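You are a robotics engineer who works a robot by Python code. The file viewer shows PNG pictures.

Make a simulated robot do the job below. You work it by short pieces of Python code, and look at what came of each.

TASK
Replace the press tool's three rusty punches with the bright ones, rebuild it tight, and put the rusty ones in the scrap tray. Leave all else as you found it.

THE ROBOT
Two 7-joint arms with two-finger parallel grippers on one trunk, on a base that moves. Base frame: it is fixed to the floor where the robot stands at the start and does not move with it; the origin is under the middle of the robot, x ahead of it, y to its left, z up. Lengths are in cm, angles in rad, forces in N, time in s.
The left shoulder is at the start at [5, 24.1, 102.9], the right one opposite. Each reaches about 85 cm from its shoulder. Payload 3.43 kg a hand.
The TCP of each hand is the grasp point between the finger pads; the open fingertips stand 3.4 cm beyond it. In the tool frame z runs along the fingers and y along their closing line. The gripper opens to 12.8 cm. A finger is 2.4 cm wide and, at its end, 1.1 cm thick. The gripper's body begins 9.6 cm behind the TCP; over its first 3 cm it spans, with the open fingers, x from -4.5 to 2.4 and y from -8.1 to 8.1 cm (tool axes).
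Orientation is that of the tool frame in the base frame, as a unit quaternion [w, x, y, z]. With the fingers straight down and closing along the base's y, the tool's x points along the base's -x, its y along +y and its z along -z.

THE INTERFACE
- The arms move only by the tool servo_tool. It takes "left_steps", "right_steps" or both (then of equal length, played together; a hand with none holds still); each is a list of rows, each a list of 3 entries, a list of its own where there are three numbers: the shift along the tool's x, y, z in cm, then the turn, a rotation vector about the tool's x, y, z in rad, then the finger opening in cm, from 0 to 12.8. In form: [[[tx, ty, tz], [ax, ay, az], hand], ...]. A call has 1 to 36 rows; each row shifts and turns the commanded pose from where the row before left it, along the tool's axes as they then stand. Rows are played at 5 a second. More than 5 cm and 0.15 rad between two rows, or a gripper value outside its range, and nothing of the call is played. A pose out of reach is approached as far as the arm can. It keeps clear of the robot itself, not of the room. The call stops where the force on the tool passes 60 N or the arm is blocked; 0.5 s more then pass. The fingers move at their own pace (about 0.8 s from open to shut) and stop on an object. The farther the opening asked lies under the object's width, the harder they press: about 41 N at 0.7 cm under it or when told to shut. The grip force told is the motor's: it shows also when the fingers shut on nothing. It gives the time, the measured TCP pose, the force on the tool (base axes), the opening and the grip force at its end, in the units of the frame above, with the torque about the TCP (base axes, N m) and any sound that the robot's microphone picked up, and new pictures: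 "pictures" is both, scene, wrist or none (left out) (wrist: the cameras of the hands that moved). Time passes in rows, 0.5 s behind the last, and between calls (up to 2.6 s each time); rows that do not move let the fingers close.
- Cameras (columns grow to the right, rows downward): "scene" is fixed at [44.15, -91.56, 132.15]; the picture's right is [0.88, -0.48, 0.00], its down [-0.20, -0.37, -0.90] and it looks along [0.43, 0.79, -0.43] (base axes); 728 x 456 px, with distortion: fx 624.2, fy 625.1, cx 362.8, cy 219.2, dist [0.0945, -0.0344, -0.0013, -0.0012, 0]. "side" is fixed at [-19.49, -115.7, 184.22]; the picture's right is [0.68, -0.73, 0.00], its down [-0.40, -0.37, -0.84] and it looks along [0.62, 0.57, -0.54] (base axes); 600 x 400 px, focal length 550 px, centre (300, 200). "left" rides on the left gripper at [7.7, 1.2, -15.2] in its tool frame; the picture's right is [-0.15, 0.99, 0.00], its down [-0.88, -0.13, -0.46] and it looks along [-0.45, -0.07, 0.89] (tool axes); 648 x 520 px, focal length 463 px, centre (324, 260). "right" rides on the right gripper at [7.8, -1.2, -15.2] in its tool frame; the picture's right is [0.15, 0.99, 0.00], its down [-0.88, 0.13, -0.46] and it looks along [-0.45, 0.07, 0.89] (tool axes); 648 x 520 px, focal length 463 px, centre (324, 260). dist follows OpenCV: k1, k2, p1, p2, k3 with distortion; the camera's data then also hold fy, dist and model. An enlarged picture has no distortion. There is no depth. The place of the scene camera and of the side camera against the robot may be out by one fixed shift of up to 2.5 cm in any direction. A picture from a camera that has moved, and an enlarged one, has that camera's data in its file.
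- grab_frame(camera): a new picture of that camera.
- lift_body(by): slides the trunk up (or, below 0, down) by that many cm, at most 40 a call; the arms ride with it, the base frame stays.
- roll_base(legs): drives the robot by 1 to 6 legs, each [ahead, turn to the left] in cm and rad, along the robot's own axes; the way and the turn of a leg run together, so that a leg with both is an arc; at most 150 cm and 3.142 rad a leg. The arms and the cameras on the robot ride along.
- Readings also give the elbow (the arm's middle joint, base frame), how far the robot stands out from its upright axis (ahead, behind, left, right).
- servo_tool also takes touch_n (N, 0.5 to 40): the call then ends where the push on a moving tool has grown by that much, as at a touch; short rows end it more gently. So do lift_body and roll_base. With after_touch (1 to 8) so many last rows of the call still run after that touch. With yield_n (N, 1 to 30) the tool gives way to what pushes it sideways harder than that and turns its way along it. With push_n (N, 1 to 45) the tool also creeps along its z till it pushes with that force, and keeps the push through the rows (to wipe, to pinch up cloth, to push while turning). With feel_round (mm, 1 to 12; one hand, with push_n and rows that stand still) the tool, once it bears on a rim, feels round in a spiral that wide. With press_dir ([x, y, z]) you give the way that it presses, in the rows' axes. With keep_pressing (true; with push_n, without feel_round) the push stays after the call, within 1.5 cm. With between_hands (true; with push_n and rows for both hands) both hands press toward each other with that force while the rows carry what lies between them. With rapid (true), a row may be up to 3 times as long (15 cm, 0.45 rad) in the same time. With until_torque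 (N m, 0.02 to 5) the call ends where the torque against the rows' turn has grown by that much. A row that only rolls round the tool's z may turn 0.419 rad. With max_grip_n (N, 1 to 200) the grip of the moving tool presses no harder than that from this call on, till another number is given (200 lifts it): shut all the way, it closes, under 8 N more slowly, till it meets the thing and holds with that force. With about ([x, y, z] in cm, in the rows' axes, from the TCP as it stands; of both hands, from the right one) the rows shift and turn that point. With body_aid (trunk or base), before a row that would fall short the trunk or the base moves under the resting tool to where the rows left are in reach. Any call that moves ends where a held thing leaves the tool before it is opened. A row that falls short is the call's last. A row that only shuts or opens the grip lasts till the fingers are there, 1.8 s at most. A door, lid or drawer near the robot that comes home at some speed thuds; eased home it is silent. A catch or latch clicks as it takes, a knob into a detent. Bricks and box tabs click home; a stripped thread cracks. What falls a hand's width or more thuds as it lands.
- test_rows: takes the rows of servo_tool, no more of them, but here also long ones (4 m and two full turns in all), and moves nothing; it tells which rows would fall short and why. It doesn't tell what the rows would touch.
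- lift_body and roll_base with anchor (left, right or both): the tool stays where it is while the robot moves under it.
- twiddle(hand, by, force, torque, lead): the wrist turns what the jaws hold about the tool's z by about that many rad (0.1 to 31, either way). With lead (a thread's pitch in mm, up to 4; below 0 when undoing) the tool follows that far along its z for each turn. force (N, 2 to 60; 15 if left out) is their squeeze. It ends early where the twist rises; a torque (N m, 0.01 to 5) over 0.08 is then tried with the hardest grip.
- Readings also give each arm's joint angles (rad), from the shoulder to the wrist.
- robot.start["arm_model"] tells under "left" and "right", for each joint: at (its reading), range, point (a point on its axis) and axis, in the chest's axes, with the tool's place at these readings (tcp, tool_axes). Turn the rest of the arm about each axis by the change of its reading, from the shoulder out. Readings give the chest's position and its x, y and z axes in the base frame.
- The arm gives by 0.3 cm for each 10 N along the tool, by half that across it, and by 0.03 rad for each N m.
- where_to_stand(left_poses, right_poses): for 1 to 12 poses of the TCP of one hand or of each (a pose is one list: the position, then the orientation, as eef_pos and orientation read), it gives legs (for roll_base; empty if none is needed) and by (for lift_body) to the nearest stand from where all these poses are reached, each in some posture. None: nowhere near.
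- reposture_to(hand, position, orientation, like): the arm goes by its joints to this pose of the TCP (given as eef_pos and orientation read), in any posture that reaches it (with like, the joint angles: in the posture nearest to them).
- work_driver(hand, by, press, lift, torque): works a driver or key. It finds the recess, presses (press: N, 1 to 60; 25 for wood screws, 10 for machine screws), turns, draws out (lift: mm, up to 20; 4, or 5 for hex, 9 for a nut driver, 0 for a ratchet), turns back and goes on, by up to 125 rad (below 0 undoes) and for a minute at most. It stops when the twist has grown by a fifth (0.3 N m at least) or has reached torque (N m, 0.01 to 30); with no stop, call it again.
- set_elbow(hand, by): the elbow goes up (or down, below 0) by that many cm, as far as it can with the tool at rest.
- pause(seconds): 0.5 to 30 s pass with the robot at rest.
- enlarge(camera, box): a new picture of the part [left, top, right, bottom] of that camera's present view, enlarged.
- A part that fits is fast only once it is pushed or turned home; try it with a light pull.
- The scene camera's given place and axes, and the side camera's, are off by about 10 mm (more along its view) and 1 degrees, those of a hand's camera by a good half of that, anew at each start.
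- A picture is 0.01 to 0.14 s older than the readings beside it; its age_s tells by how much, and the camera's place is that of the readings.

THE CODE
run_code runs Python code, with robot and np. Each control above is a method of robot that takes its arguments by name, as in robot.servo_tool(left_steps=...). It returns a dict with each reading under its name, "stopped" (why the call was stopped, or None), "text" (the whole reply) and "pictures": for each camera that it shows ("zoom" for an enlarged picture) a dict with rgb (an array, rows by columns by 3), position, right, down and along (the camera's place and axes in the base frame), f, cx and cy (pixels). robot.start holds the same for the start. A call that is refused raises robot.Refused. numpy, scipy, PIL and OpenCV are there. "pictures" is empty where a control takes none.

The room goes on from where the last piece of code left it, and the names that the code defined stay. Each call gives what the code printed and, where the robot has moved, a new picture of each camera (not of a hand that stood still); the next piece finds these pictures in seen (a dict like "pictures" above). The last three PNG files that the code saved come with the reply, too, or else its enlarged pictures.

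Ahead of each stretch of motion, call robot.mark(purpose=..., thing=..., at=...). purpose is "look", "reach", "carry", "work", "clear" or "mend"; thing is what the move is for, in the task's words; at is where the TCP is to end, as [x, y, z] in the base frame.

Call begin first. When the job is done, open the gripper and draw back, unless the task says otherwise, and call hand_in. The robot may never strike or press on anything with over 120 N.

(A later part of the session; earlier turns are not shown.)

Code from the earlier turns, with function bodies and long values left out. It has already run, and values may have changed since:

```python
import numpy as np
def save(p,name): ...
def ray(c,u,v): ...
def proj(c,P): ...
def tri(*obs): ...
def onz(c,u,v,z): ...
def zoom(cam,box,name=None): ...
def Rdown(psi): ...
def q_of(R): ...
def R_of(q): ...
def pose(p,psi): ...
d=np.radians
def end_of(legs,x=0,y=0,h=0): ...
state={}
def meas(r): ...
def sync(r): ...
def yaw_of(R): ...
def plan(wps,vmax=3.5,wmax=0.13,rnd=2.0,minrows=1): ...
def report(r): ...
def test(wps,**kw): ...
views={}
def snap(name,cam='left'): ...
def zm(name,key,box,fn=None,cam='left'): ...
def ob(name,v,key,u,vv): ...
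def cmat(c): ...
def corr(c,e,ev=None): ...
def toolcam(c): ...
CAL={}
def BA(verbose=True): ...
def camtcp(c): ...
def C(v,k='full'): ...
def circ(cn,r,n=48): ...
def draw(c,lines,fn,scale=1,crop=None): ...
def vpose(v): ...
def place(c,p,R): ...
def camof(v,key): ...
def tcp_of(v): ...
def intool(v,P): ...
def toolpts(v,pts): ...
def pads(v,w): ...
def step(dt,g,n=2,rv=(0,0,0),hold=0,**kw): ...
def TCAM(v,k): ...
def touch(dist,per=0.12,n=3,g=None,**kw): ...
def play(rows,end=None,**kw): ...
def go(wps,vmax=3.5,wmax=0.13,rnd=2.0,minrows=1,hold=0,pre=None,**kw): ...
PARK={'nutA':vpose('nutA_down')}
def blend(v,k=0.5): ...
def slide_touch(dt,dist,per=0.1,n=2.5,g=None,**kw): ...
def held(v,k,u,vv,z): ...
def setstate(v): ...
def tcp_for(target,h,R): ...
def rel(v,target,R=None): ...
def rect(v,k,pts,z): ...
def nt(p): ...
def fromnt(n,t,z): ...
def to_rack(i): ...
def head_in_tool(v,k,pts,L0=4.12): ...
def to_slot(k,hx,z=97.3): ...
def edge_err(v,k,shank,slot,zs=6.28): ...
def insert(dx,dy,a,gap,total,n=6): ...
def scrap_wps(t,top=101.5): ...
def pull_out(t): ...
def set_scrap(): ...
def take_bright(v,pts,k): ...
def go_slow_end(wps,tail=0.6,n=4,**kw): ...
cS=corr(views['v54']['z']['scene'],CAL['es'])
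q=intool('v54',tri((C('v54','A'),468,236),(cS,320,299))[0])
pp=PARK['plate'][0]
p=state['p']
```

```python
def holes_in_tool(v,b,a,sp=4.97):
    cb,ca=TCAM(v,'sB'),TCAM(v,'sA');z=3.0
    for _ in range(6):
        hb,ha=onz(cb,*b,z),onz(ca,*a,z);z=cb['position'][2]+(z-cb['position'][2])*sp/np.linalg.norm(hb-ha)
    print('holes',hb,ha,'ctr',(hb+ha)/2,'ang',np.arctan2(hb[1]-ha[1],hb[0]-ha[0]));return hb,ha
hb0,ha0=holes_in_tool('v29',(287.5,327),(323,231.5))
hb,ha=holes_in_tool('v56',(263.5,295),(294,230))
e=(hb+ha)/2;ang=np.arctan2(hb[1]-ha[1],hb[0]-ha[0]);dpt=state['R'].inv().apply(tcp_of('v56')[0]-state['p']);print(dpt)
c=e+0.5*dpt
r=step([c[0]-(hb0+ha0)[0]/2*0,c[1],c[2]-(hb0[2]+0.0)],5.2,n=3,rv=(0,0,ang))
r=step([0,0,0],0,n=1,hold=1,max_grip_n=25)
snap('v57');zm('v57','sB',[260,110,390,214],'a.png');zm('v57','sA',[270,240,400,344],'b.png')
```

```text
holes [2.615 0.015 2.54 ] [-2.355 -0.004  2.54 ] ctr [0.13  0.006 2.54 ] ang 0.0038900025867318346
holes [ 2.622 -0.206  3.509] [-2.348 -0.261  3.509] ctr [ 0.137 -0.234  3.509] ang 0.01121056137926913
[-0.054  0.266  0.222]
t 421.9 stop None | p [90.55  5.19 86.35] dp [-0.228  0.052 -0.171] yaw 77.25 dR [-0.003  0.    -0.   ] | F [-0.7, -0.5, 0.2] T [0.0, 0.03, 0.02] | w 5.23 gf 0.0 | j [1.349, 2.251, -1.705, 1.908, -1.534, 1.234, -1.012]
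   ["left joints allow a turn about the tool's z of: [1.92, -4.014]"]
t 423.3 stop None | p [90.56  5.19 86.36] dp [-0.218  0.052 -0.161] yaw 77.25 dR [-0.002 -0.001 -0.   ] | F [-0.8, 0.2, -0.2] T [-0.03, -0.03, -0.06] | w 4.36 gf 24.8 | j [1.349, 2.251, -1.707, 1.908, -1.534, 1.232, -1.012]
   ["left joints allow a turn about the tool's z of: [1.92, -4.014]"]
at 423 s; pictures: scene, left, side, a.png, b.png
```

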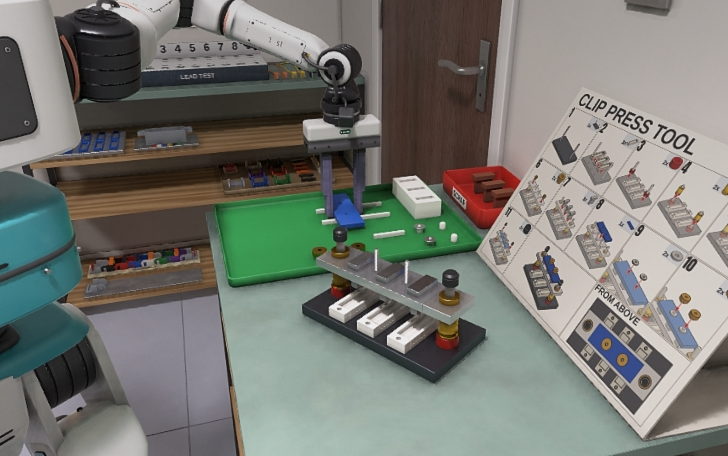

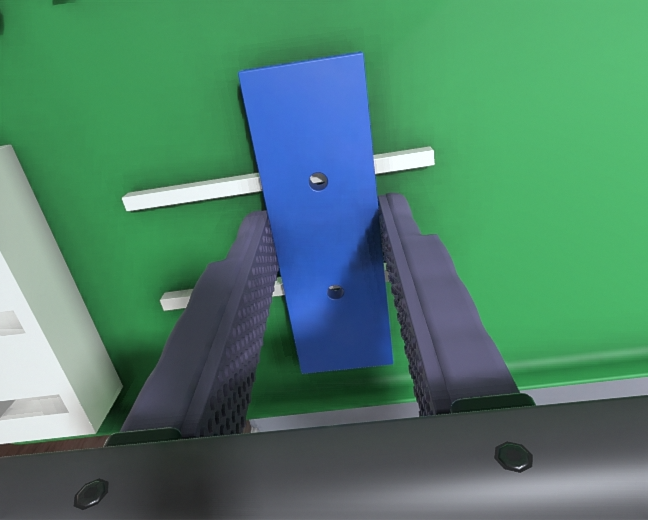

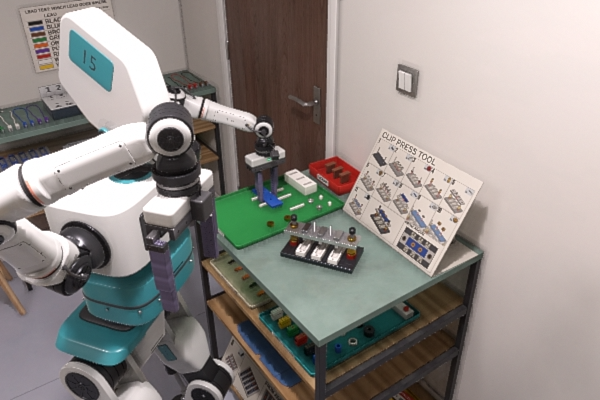

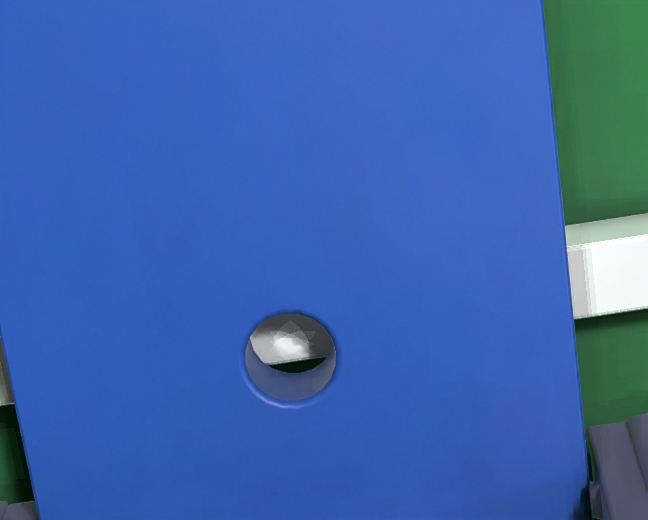

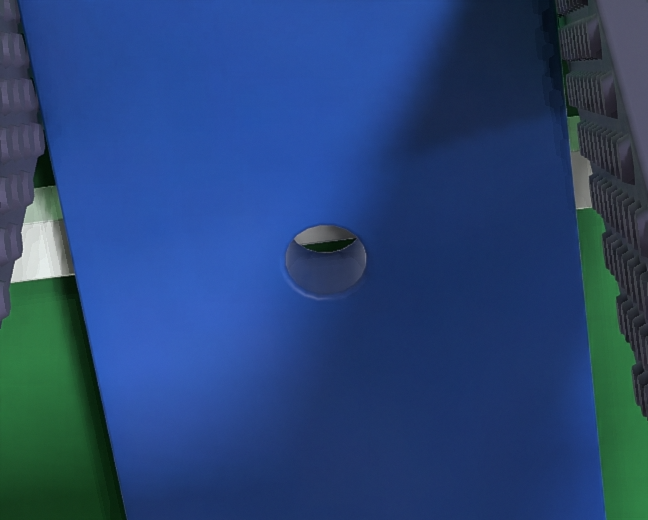

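```python
hb0,ha0=holes_in_tool('v29',(287.5,327),(323,231.5),5.01)
hb,ha=holes_in_tool('v57',(291,358.5),(326,261),5.01)
P=CAL['P'];ctr=(P['studA']+P['studB'])/2;ax=P['studB']-P['studA'];print(ctr,np.linalg.norm(ax),np.degrees(np.arctan2(ax[1],ax[0])+np.pi))
print('before',tcp_of('v28')[0],intool('v28',ctr))
hc=(hb+ha)/2;Rp=Rdown(d(110.75))
t=np.array([ctr[0],ctr[1],ctr[2]+0.4+0.7+hc[2]])-Rp.apply([hc[0],hc[1],0]);print(t)
robot.mark(purpose='carry',thing='blue clamp plate',at=[t[0],t[1],94.25])
p=state['p']
r=go_slow_end([([p[0],p[1],91],None,0),([p[0]-2,p[1]-7,98],Rdown(d(84)),0),([t[0],t[1],100.6],Rp,0),(t,None,0)],rnd=2.5,vmax=3.2)
snap('v58');zm('v58','sB',[260,110,390,214],'a.png');zm('v58','all',[200,0,460,410],'b.png');zm('v58','scene',[335,215,456,300],'c.png',cam='scene');zm('v58','sA',[270,240,400,344])
```

```text
holes [2.574 0.005 2.68 ] [-2.436 -0.014  2.68 ] ctr [ 0.069 -0.005  2.68 ] ang 0.003890002586731827
holes [2.37  0.005 2.517] [-2.64  -0.017  2.517] ctr [-0.135 -0.006  2.517] ang 0.004482226366452705
[ 80.312 -29.083  93.152] 4.983064633029749 110.66820018792284
before [ 80.232 -29.021  94.244] [ 0.09  -0.055  1.091]
[ 80.355 -29.211  96.768]
t 427.8 stop None | p [ 80.35 -29.18  96.7 ] dp [-0.005  0.031 -0.068] yaw 110.62 dR [-0.002  0.004 -0.002] | F [0.4, 0.9, -3.9] T [0.01, -0.04, -0.01] | w 4.36 gf 25.3 | j [1.178, 1.264, -0.969, 1.934, -1.599, 1.82, 0.562]
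   ["left joints allow a turn about the tool's z of: [3.491, -2.443]"]
at 428 s; pictures: scene, left, side, a.png, b.png, c.png
```

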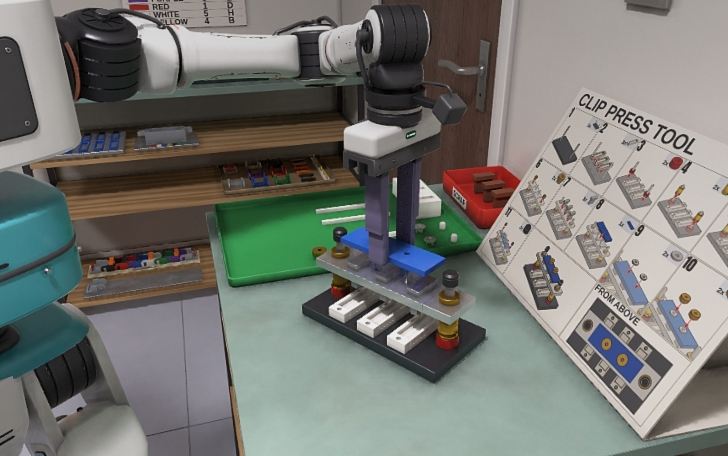

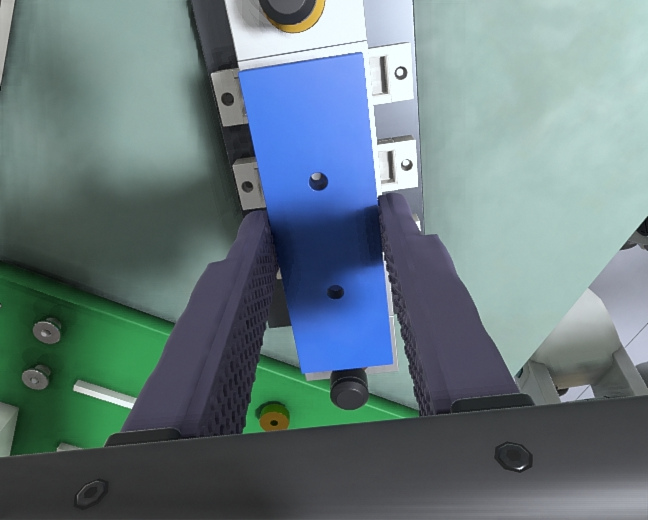

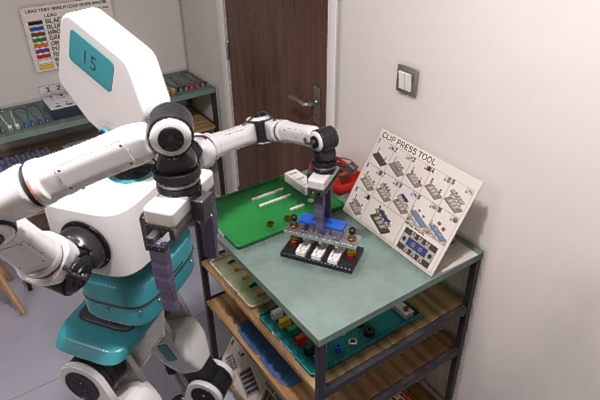

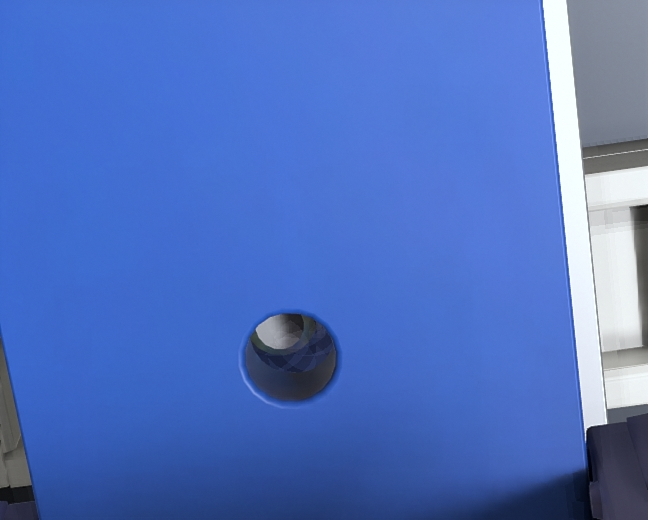

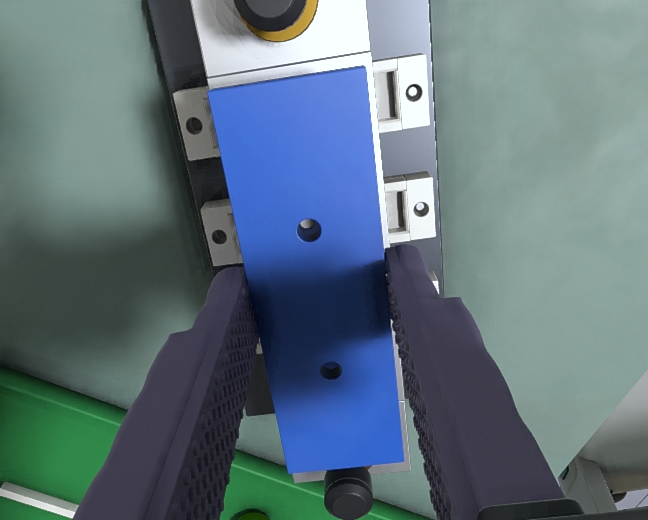

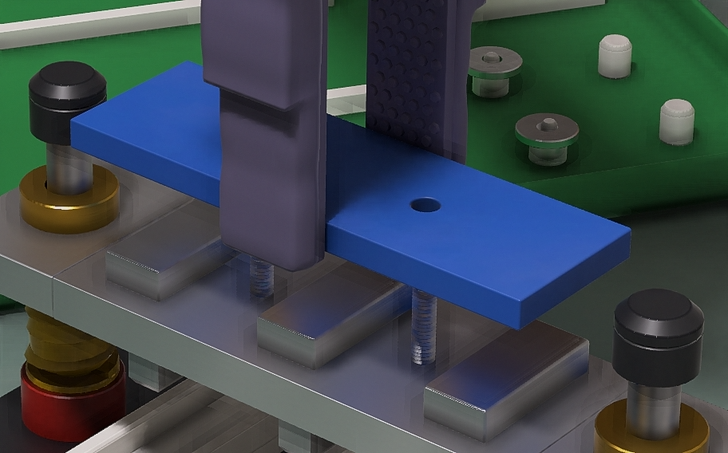

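```python
zm('v58','endA',[290,330,420,434],'a.png');zm('v58','dies',[350,30,470,200],'b.png')
ob('studB','v58','sB',279,325.5);ob('capA','v58','all',349.5,499);ob('dieB','v58','all',414.5,92)
BA(False);P=CAL['P']
hb,ha=holes_in_tool('v58',(290.5,358),(326,261),5.01)
sb,sa=intool('v58',P['studB']),intool('v58',P['studA']);print(sb-hb,sa-ha,state['R'].inv().apply(tcp_of('v58')[0]-state['p']))
cS=corr(views['v58']['z']['scene'],CAL['es']);q,er=tri((C('v58','sB'),290.5,358),(cS,425,204.5));print(q,er,P['studB'],intool('v58',q))
```

```text
holes [2.382 0.004 2.495] [-2.628 -0.015  2.495] ctr [-0.123 -0.006  2.495] ang 0.003908337958247869
[-0.045 -0.13   1.097] [-0.017 -0.108  1.096] [0.019 0.105 0.018]
[ 81.086 -31.495  94.248] [0.004 0.004] [ 81.191 -31.413  93.157] [2.377 0.005 2.502]
at 428 s; pictures: a.png, b.png
```

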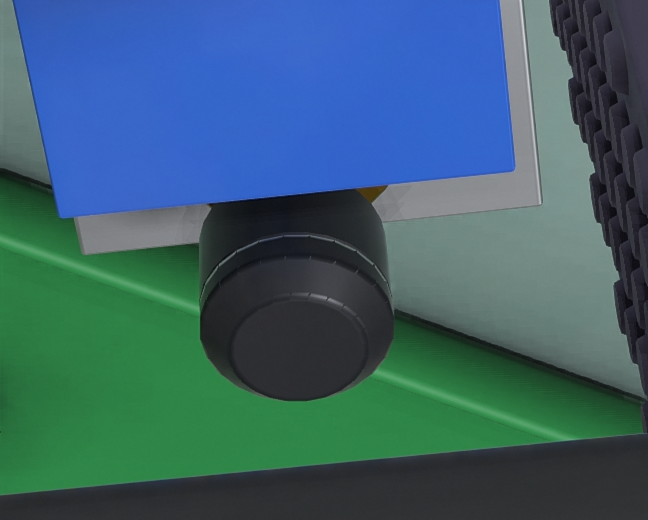

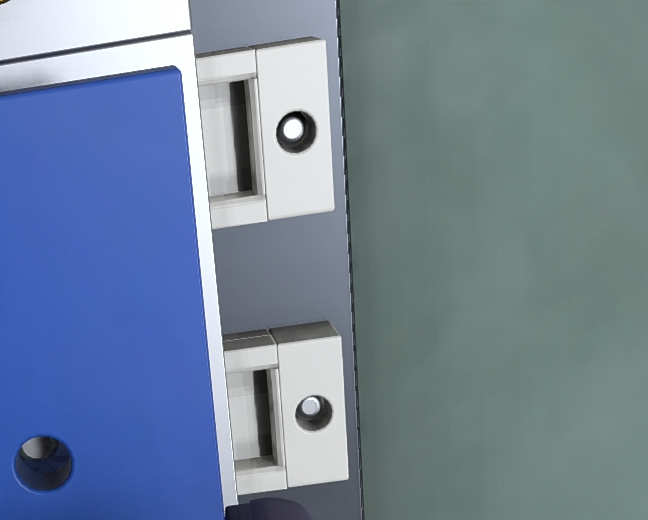

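```python
robot.mark(purpose='work',thing='blue clamp plate',at=[80.35,-29.2,94.1])
r=insert(-0.025,-0.08,-0.003,0.35,3.1,n=6)
snap('v59');zm('v59','sB',[260,110,390,214],'a.png');zm('v59','sA',[270,240,400,344],'b.png');zm('v59','scene',[335,215,456,300],'c.png',cam='scene')
```

```text
t 431.8 stop stopped in row 18 (left hand): the force on the tool changed by as much as was asked; the commanded pose now lies on the row's line, as far along as the tool got | p [ 80.51 -29.17  94.02] dp [ 0.09  -0.011  0.352] yaw 111.28 dR [-0.003  0.002  0.006] | F [-0.6, -0.2, -1.9] T [-0.07, -0.06, -0.05] | w 4.36 gf 25.1 | j [1.121, 1.279, -0.991, 1.943, -1.635, 1.749, 0.56]
   ["left joints allow a turn about the tool's z of: [3.491, -2.443]", "stopped in row 18 (left hand): the force on the tool changed by as much as was asked; the commanded pose now lies on the row's line, as far along as the tool got"]
at 432 s; pictures: scene, left, side, a.png, b.png, c.png
```

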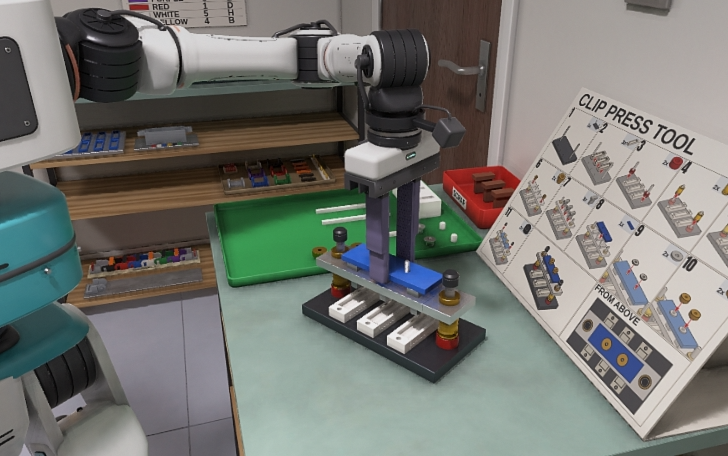

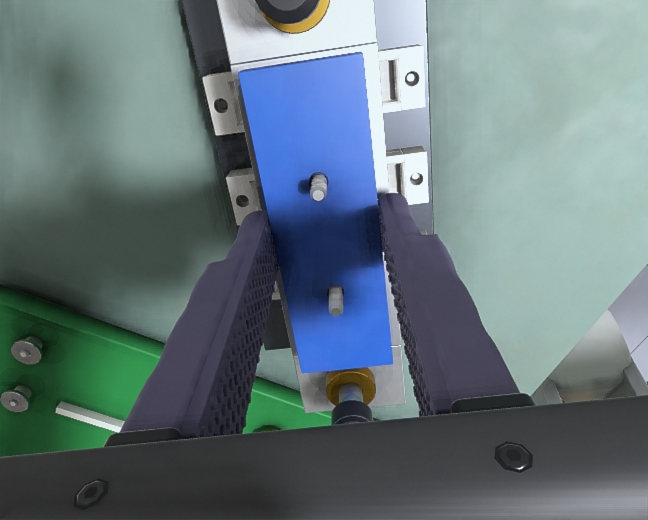

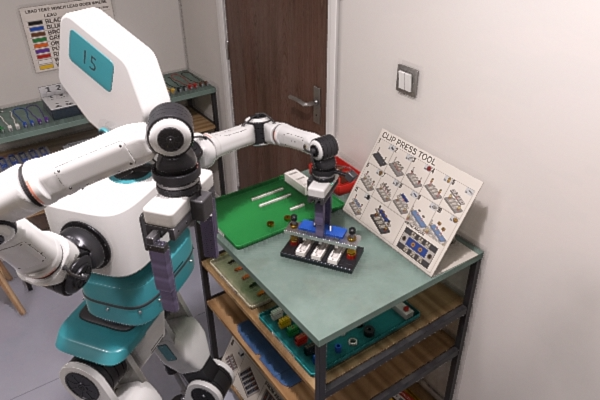

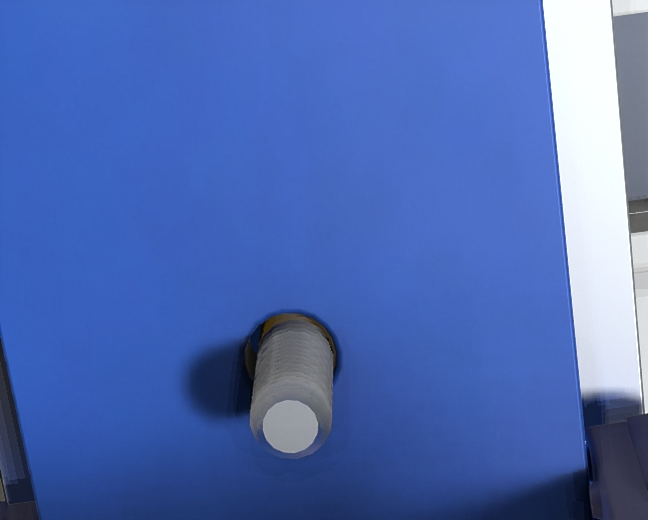

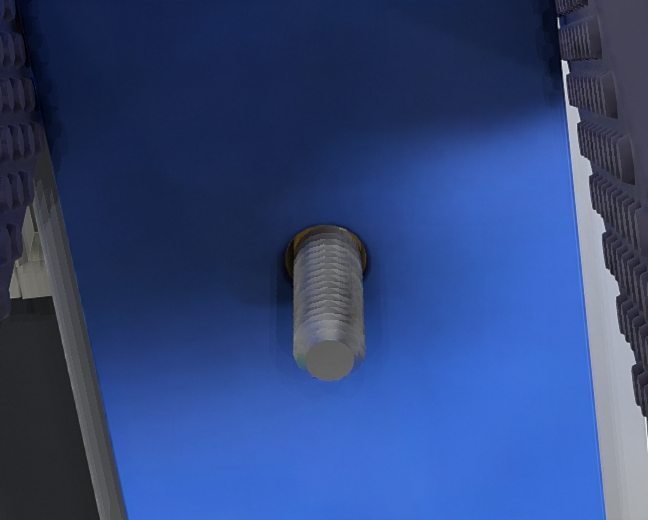

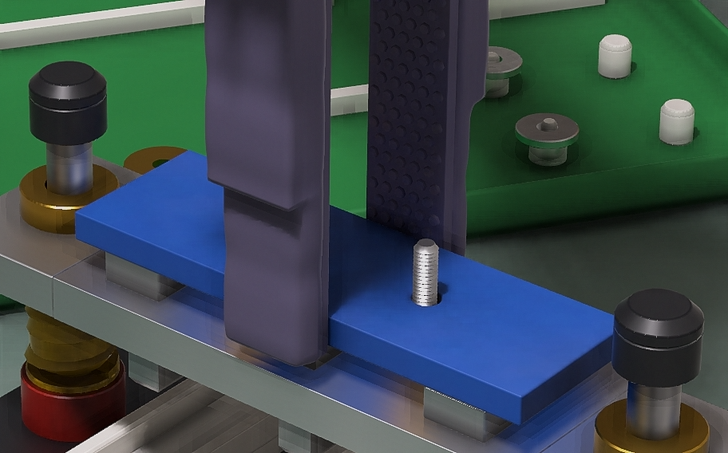

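```python
ob('studB','v59','sB',290.5,427);ob('studA','v59','sA',330,360)
blend('v59',0.5);BA(False);P=CAL['P'];print(P['pwashA'],P['pwashB'],P['pin1'],P['pin2'],PARK['washA'][0],PARK['washB'][0])
def to_washer(pin,psi,g=3.0,via=None):
    t=P[pin];p=state['p']
    robot.mark(purpose='reach',thing='washer',at=[t[0],t[1],86.55])
    rows,end=None,None
    g0=state['g'];state['g']=via
    w=[([p[0],p[1],99.3],None,via),([t[0]-2,t[1]-2,94.5],Rdown(d(psi)),g),([t[0],t[1],90.5],None,g),([t[0],t[1],87.6],None,g)]
    rows,end=plan(w,rnd=2.5);rows=[[[0,0,0],[0,0,0],via]]+rows+[[[0,0,0.15],[0,0,0],g]]*3
    return play(rows,(end[0]-[0,0,0.45],end[1],g))
r=to_washer('pin1',115,via=5.3)
snap('v60');zm('v60','w',[270,150,390,246],'a.png');zm('v60','scene',[335,215,456,300],'c.png',cam='scene')
```

```text
[99.158 -7.328 83.269] [ 98.022 -12.394  83.607] [99.082 -7.366 83.498] [ 98.039 -12.254  83.503] [99.228 -7.474 86.581] [ 98.031 -12.234  86.657]
t 436.1 stop None | p [99.04 -7.2  87.14] dp [-0.042  0.166 -0.01 ] yaw 114.91 dR [-0.002 -0.003 -0.002] | F [0.1, 0.5, 0.1] T [0.0, 0.0, 0.01] | w 2.96 gf 0.1 | j [0.955, 1.813, -1.279, 1.562, -1.424, 1.262, -0.25]
   ["left joints allow a turn about the tool's z of: [2.618, -3.142]"]
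at 436 s; pictures: scene, left, side, a.png, c.png
```

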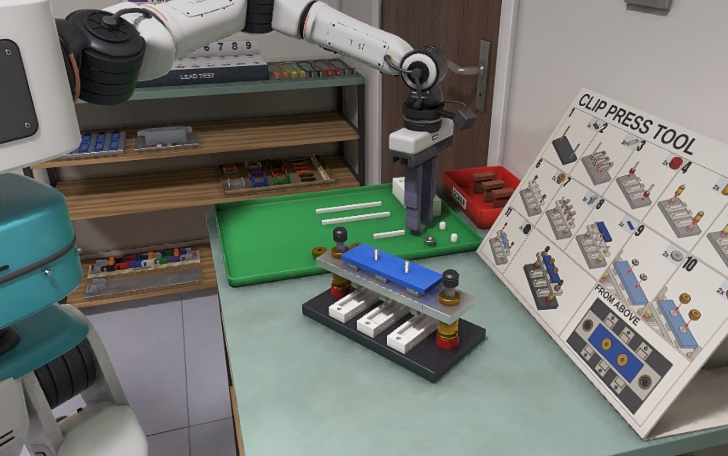

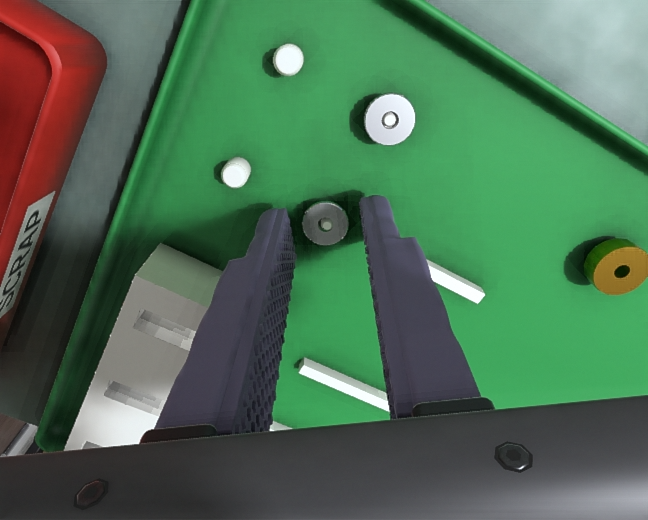

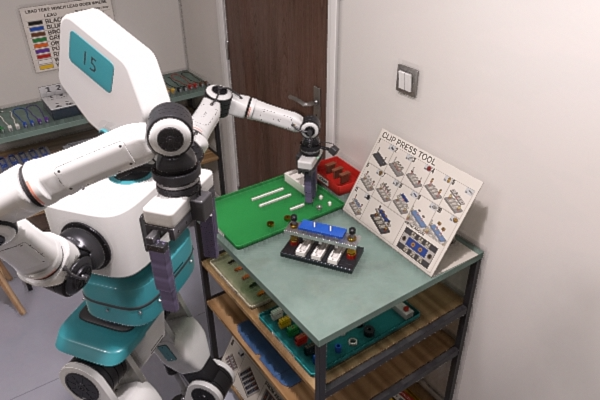

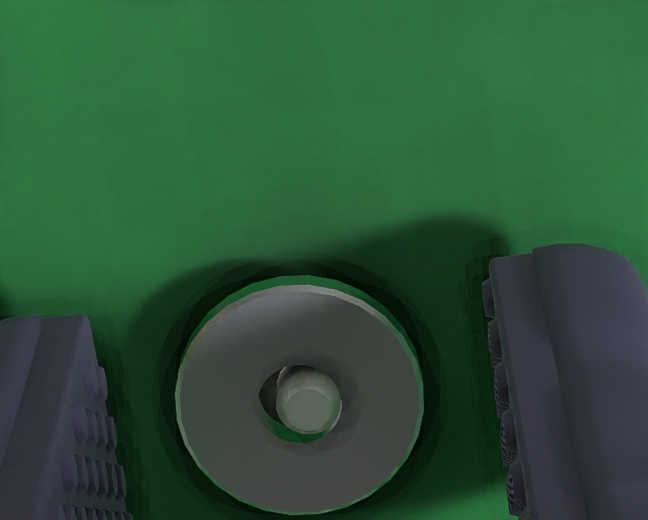

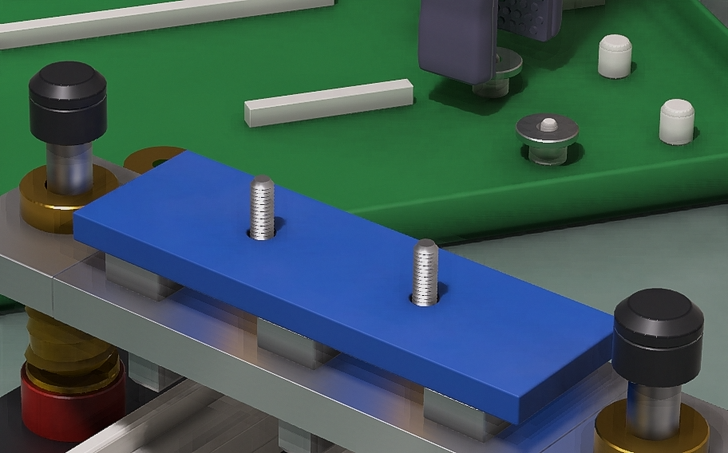

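```python
def take_washer(v,wc,pin,pc,k):
    ob(pin,v,'w',*pc);BA(False)
    e=intool(v,onz(C(v,'w'),*wc,83.42));dpt=state['R'].inv().apply(tcp_of(v)[0]-state['p']);print(e,dpt)
    c=e+0.4*dpt
    r=step([c[0],c[1],c[2]-3.06],3.0,n=3)
    r=step([0,0,0],0,n=1,hold=1,max_grip_n=12)
    assert 1.7<r['left_gripper_width']<2.1
    t=CAL['P'][k];robot.mark(purpose='carry',thing='washer',at=[t[0],t[1],95.0])
take_washer('v60',(299.5,401),'pin1',(307.5,410),'studA')
snap('v61');zm('v61','w',[270,170,390,266],'a.png');zm('v61','scene',[380,185,480,255],'b.png',cam='scene')
```

```text
[ 0.096 -0.065  3.705] [-0.061  0.023  0.025]
t 436.9 stop None | p [99.13 -7.34 86.63] dp [-0.033  0.067  0.135] yaw 114.91 dR [-0.002 -0.003 -0.002] | F [-0.1, 0.0, -0.5] T [0.0, -0.02, -0.04] | w 2.96 gf 0.0 | j [0.949, 1.806, -1.288, 1.557, -1.424, 1.248, -0.25]
   ["left joints allow a turn about the tool's z of: [2.618, -3.142]"]
t 438.5 stop None | p [99.02 -7.34 86.56] dp [-0.143  0.067  0.065] yaw 114.91 dR [-0.002 -0.003 -0.002] | F [-0.2, -0.5, 0.4] T [-0.01, -0.01, -0.01] | w 1.94 gf 7.8 | j [0.948, 1.805, -1.288, 1.555, -1.424, 1.246, -0.25]
   ["left joints allow a turn about the tool's z of: [2.618, -3.142]"]
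at 439 s; pictures: scene, left, side, a.png, b.png
```

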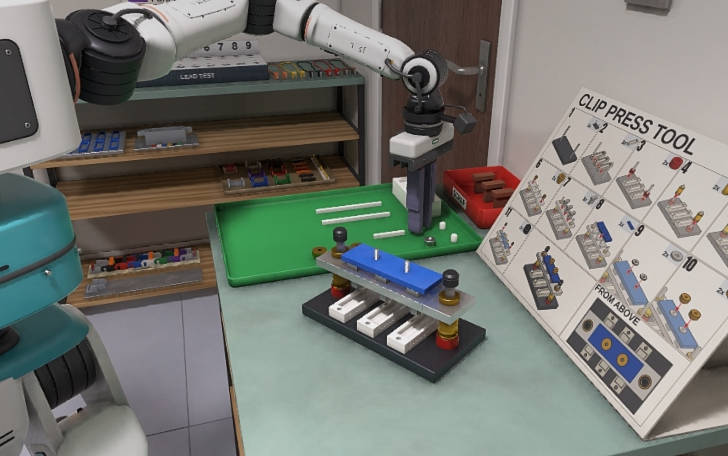

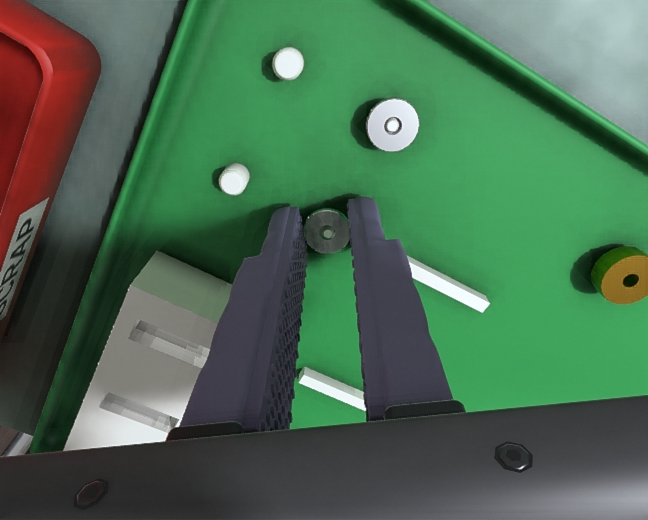

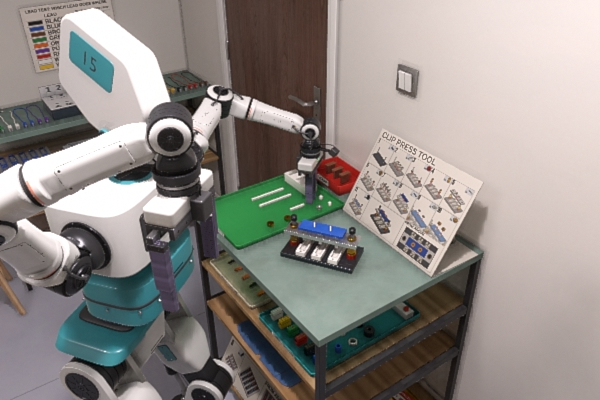

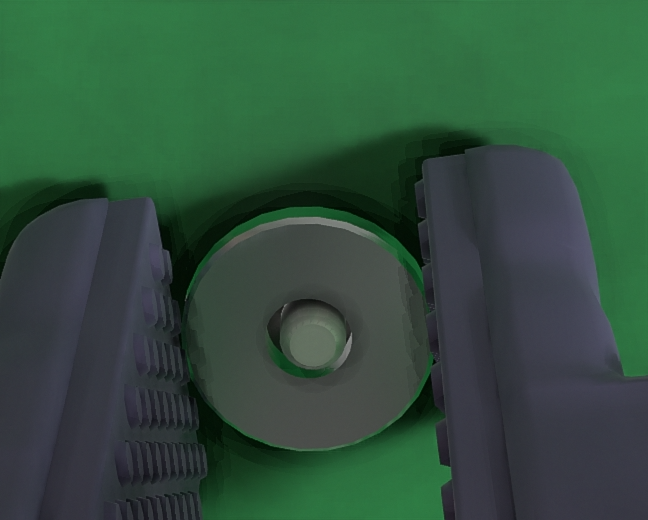

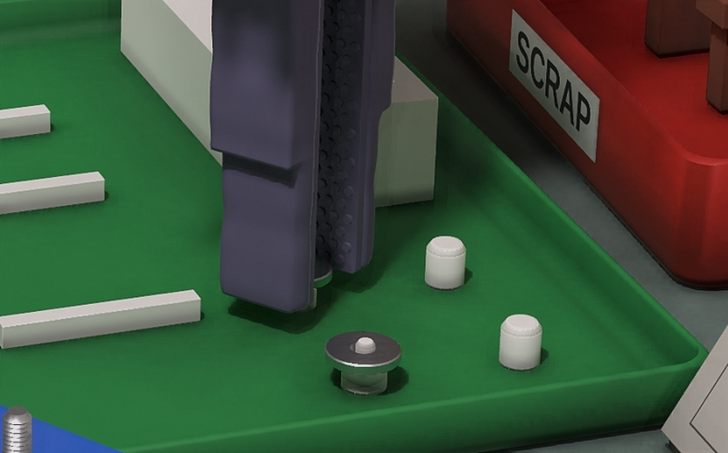

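```python
def to_stud(k,h,zt,psi=110.7):
    t=CAL['P'][k];R=Rdown(d(psi));tg=np.array([t[0],t[1],zt])-R.apply([h[0],h[1],0]);p=state['p']
    return go_slow_end([([p[0],p[1],p[2]+5],None,0),([tg[0]+4,tg[1]+3,100.3],R,0),([tg[0],tg[1],100.3],R,0),(tg,None,0)],rnd=2.5)
hw=held('v61','w',309,334.5,3.11);print(hw)
r=to_stud('studA',hw,96.85)
snap('v62');zm('v62','w',[270,170,390,266],'a.png');zm('v62','sB',[250,50,380,154],'b.png');zm('v62','scene',[335,215,456,290],'c.png',cam='scene')
```

```text
[-0.015  0.     3.11 ]
t 442.2 stop None | p [ 79.42 -26.9   97.03] dp [-0.019 -0.137  0.18 ] yaw 110.62 dR [ 0.004 -0.001 -0.001] | F [-0.4, 0.6, -1.3] T [-0.01, 0.01, 0.0] | w 1.94 gf 7.1 | j [1.127, 1.339, -0.922, 2.025, -1.564, 1.813, 0.585]
   ["left joints allow a turn about the tool's z of: [3.491, -2.269]"]
at 442 s; pictures: scene, left, side, a.png, b.png, c.png
```

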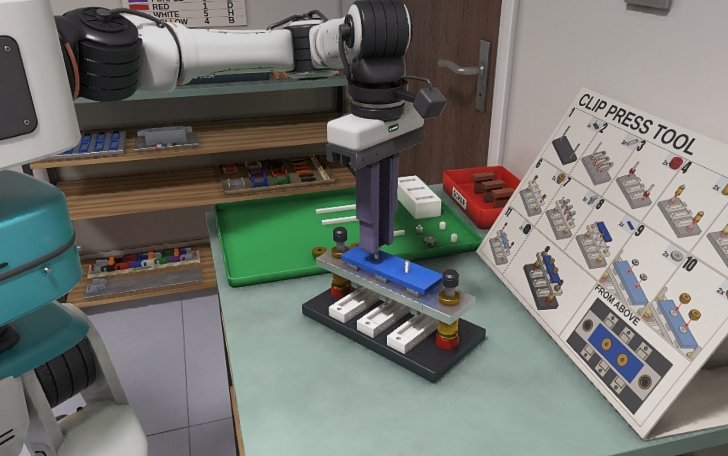

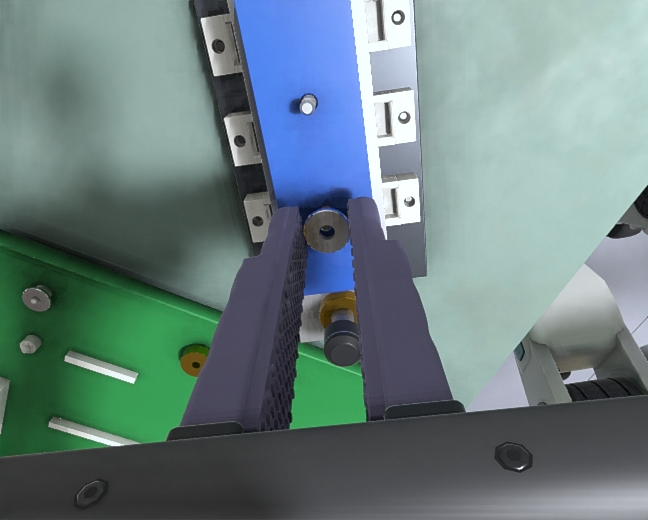

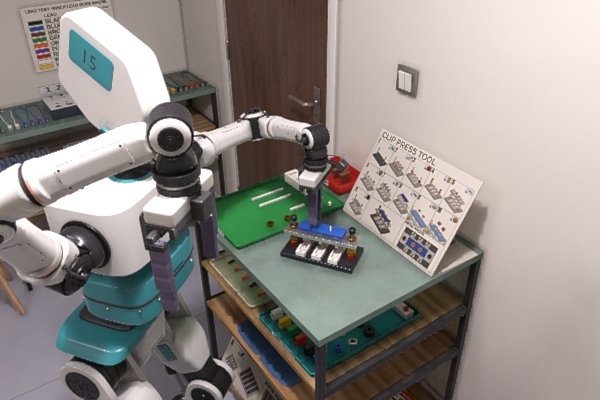

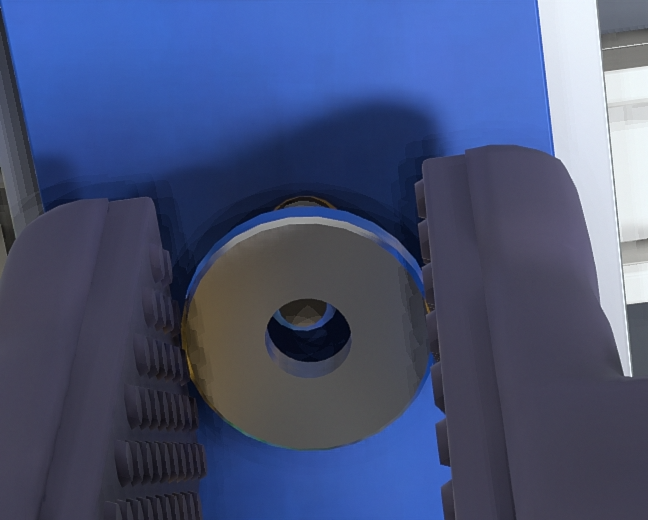

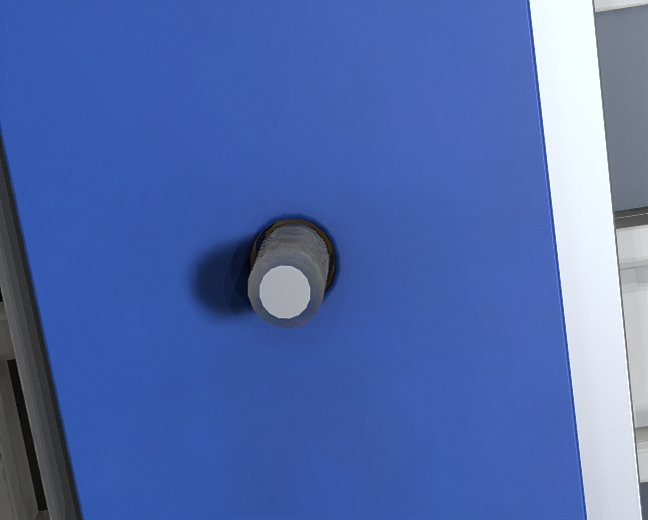

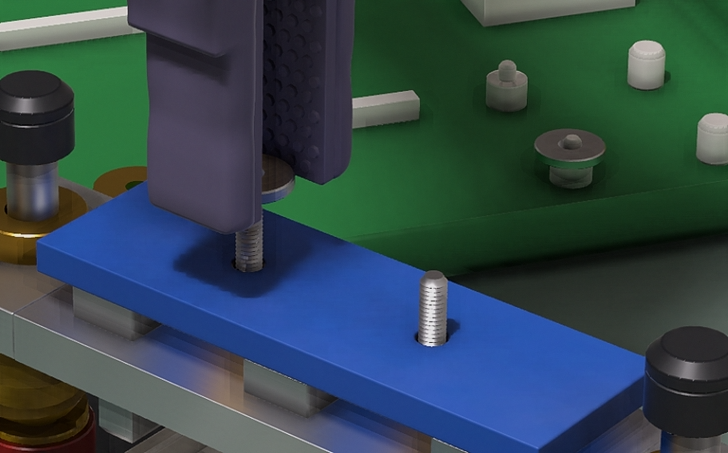

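```python
ob('studA','v62','w',304,302.5);ob('studB','v62','sB',285,292);BA(False);P=CAL['P']
hw=held('v62','w',307.5,334,3.11);e=intool('v62',P['studA'])-hw;dpt=state['R'].inv().apply(tcp_of('v62')[0]-state['p']);print(hw,e,dpt)
c=e+0.4*dpt
robot.mark(purpose='work',thing='washer',at=[79.44,-26.75,95.0])
r=insert(c[0],c[1],0,0.35,2.35,n=2.5)
snap('v63');zm('v63','w',[270,170,390,266],'a.png');zm('v63','scene',[335,215,456,290],'c.png',cam='scene')
```

```text
[-0.01  -0.011  3.11 ] [-0.037 -0.049  0.714] [ 0.053  0.067 -0.124]
t 445.4 stop stopped in row 13 (left hand): the force on the tool changed by as much as was asked; the commanded pose now lies on the row's line, as far along as the tool got | p [ 79.35 -26.83  95.08] dp [-0.104 -0.089  0.58 ] yaw 110.62 dR [ 0.003 -0.002 -0.001] | F [0.0, 0.2, 0.1] T [-0.01, 0.0, -0.02] | w 1.94 gf 7.1 | j [1.086, 1.349, -0.941, 2.033, -1.593, 1.758, 0.579]
   ["left joints allow a turn about the tool's z of: [3.491, -2.269]", "stopped in row 13 (left hand): the force on the tool changed by as much as was asked; the commanded pose now lies on the row's line, as far along as the tool got"]
at 445 s; pictures: scene, left, side, a.png, c.png
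```

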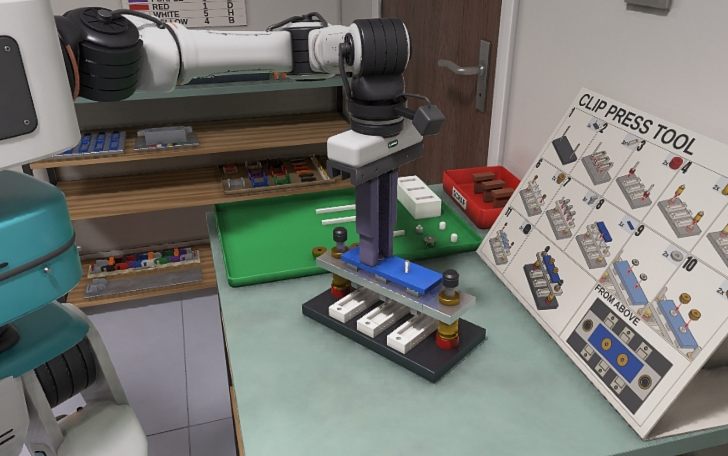

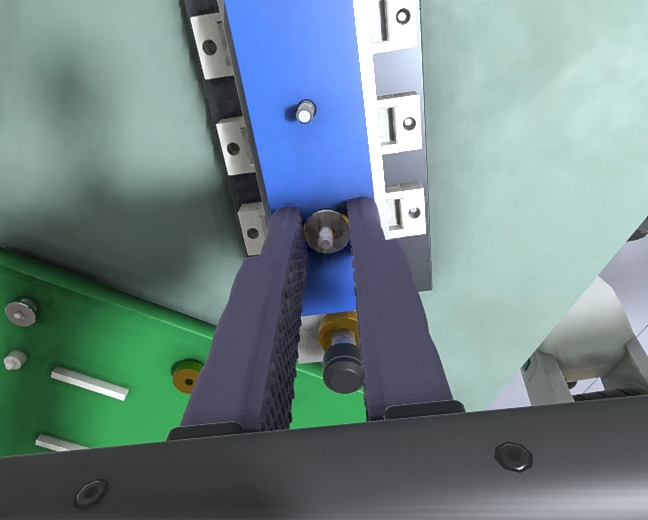

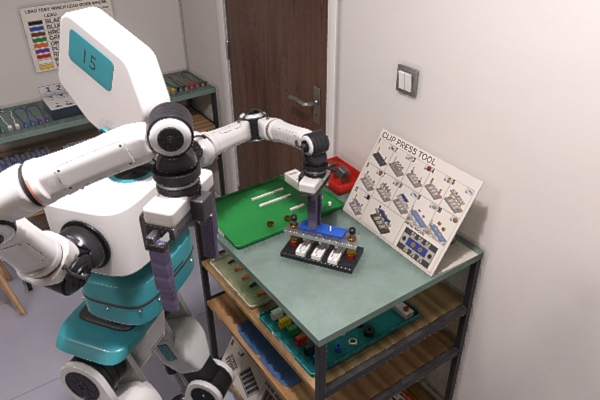

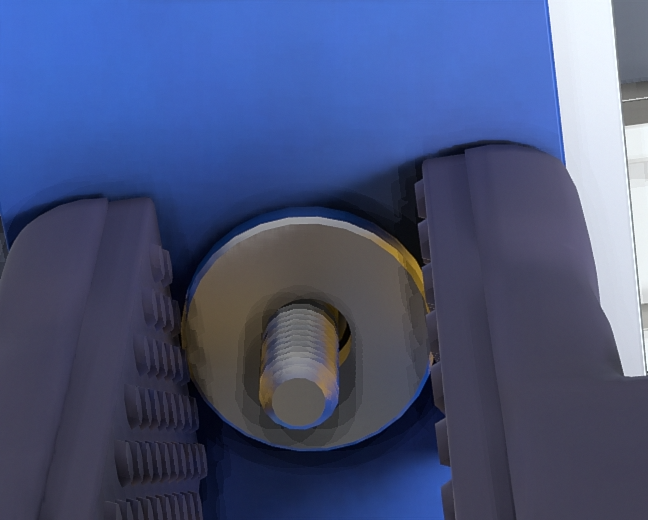

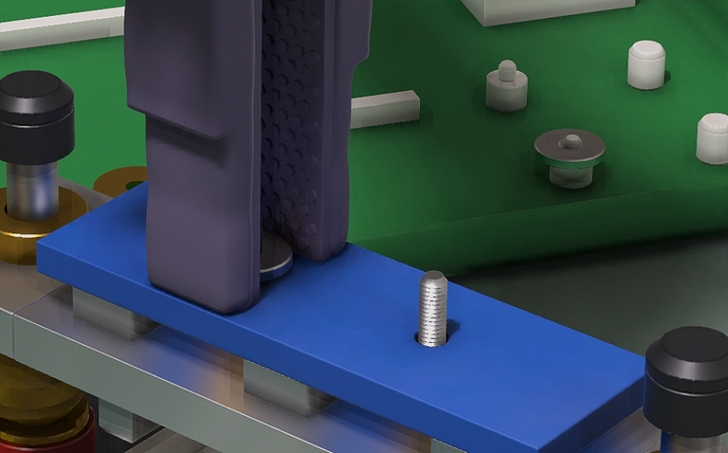

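```python
blend('v63',0.5)
r=to_washer('pin2',112,via=3.0)
snap('v64');zm('v64','w',[270,160,390,256],'a.png');zm('v64','scene',[335,215,456,290],'c.png',cam='scene')
```

```text
t 448.9 stop None | p [ 97.87 -12.12  87.26] dp [-0.165  0.13   0.11 ] yaw 112.02 dR [-0.003  0.002  0.   ] | F [0.6, -0.9, 0.2] T [0.02, -0.01, 0.0] | w 3.02 gf 0.0 | j [0.867, 1.714, -1.14, 1.573, -1.471, 1.306, -0.178]
   ["left joints allow a turn about the tool's z of: [2.793, -3.142]"]
at 449 s; pictures: scene, left, side, a.png, c.png
```

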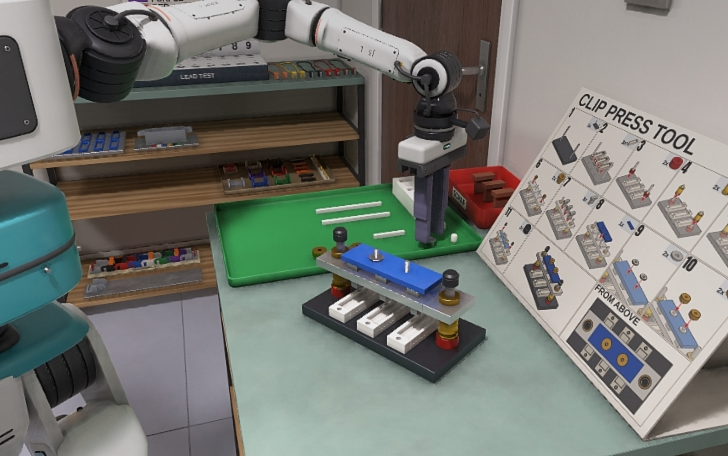

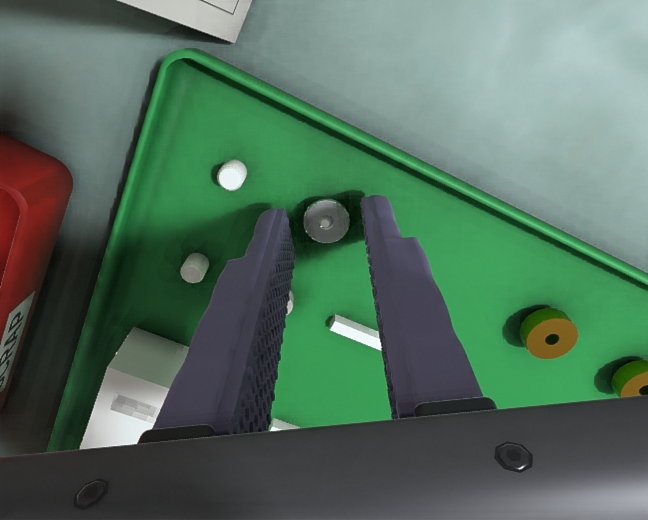

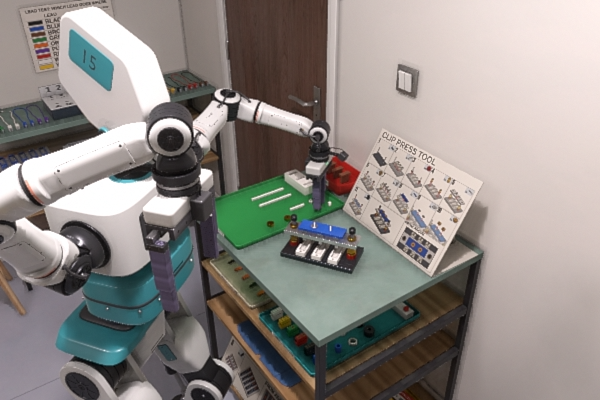

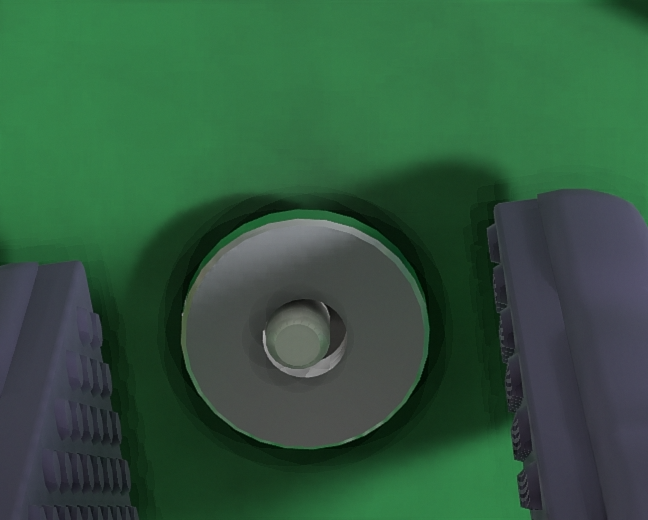

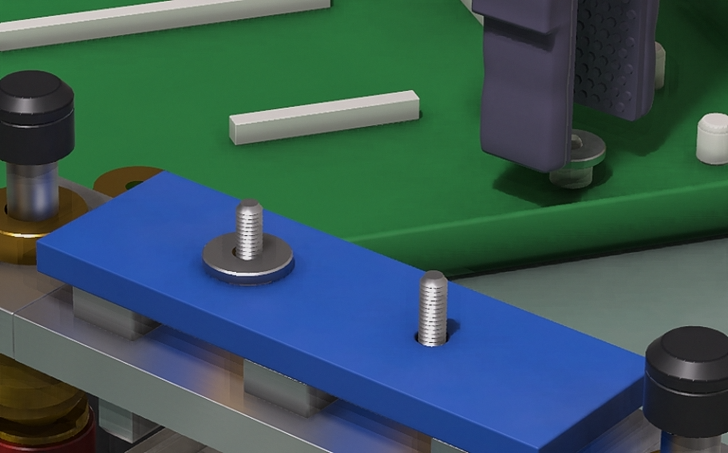

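```python
take_washer('v64',(305,334.5),'pin2',(297,345),'studB')
snap('v65');zm('v65','w',[270,170,390,266],'c.png')
r=to_stud('studB',[0.03,0,0],96.85)
snap('v66');zm('v66','w',[270,170,390,266],'a.png');zm('v66','sA',[280,260,410,364],'b.png')
```

```text
[ 0.162 -0.012  3.788] [-0.131  0.079 -0.058]
t 449.8 stop None | p [ 98.04 -12.08  86.58] dp [-0.018  0.279  0.135] yaw 112.02 dR [-0.003  0.002  0.   ] | F [0.2, -0.4, 0.4] T [0.01, 0.0, 0.0] | w 3.02 gf 0.1 | j [0.86, 1.703, -1.147, 1.562, -1.475, 1.288, -0.18]
   ["left joints allow a turn about the tool's z of: [2.793, -3.142]"]
t 451.6 stop None | p [ 98.05 -12.07  86.58] dp [-0.008  0.289  0.135] yaw 112.02 dR [-0.003  0.002  0.   ] | F [0.3, -0.3, -0.4] T [0.01, -0.02, -0.01] | w 1.89 gf 11.3 | j [0.859, 1.703, -1.147, 1.562, -1.475, 1.288, -0.18]
   ["left joints allow a turn about the tool's z of: [2.793, -3.142]"]
t 455.1 stop None | p [ 81.17 -31.24  96.93] dp [-0.016  0.138  0.08 ] yaw 110.78 dR [-0.002 -0.003  0.001] | F [-0.2, 0.8, -0.1] T [-0.03, -0.03, -0.01] | w 1.89 gf 11.1 | j [1.229, 1.197, -1.005, 1.843, -1.625, 1.84, 0.534]
   ["left joints allow a turn about the tool's z of: [3.491, -2.443]"]
at 455 s; pictures: scene, left, side, c.png, a.png, b.png
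```

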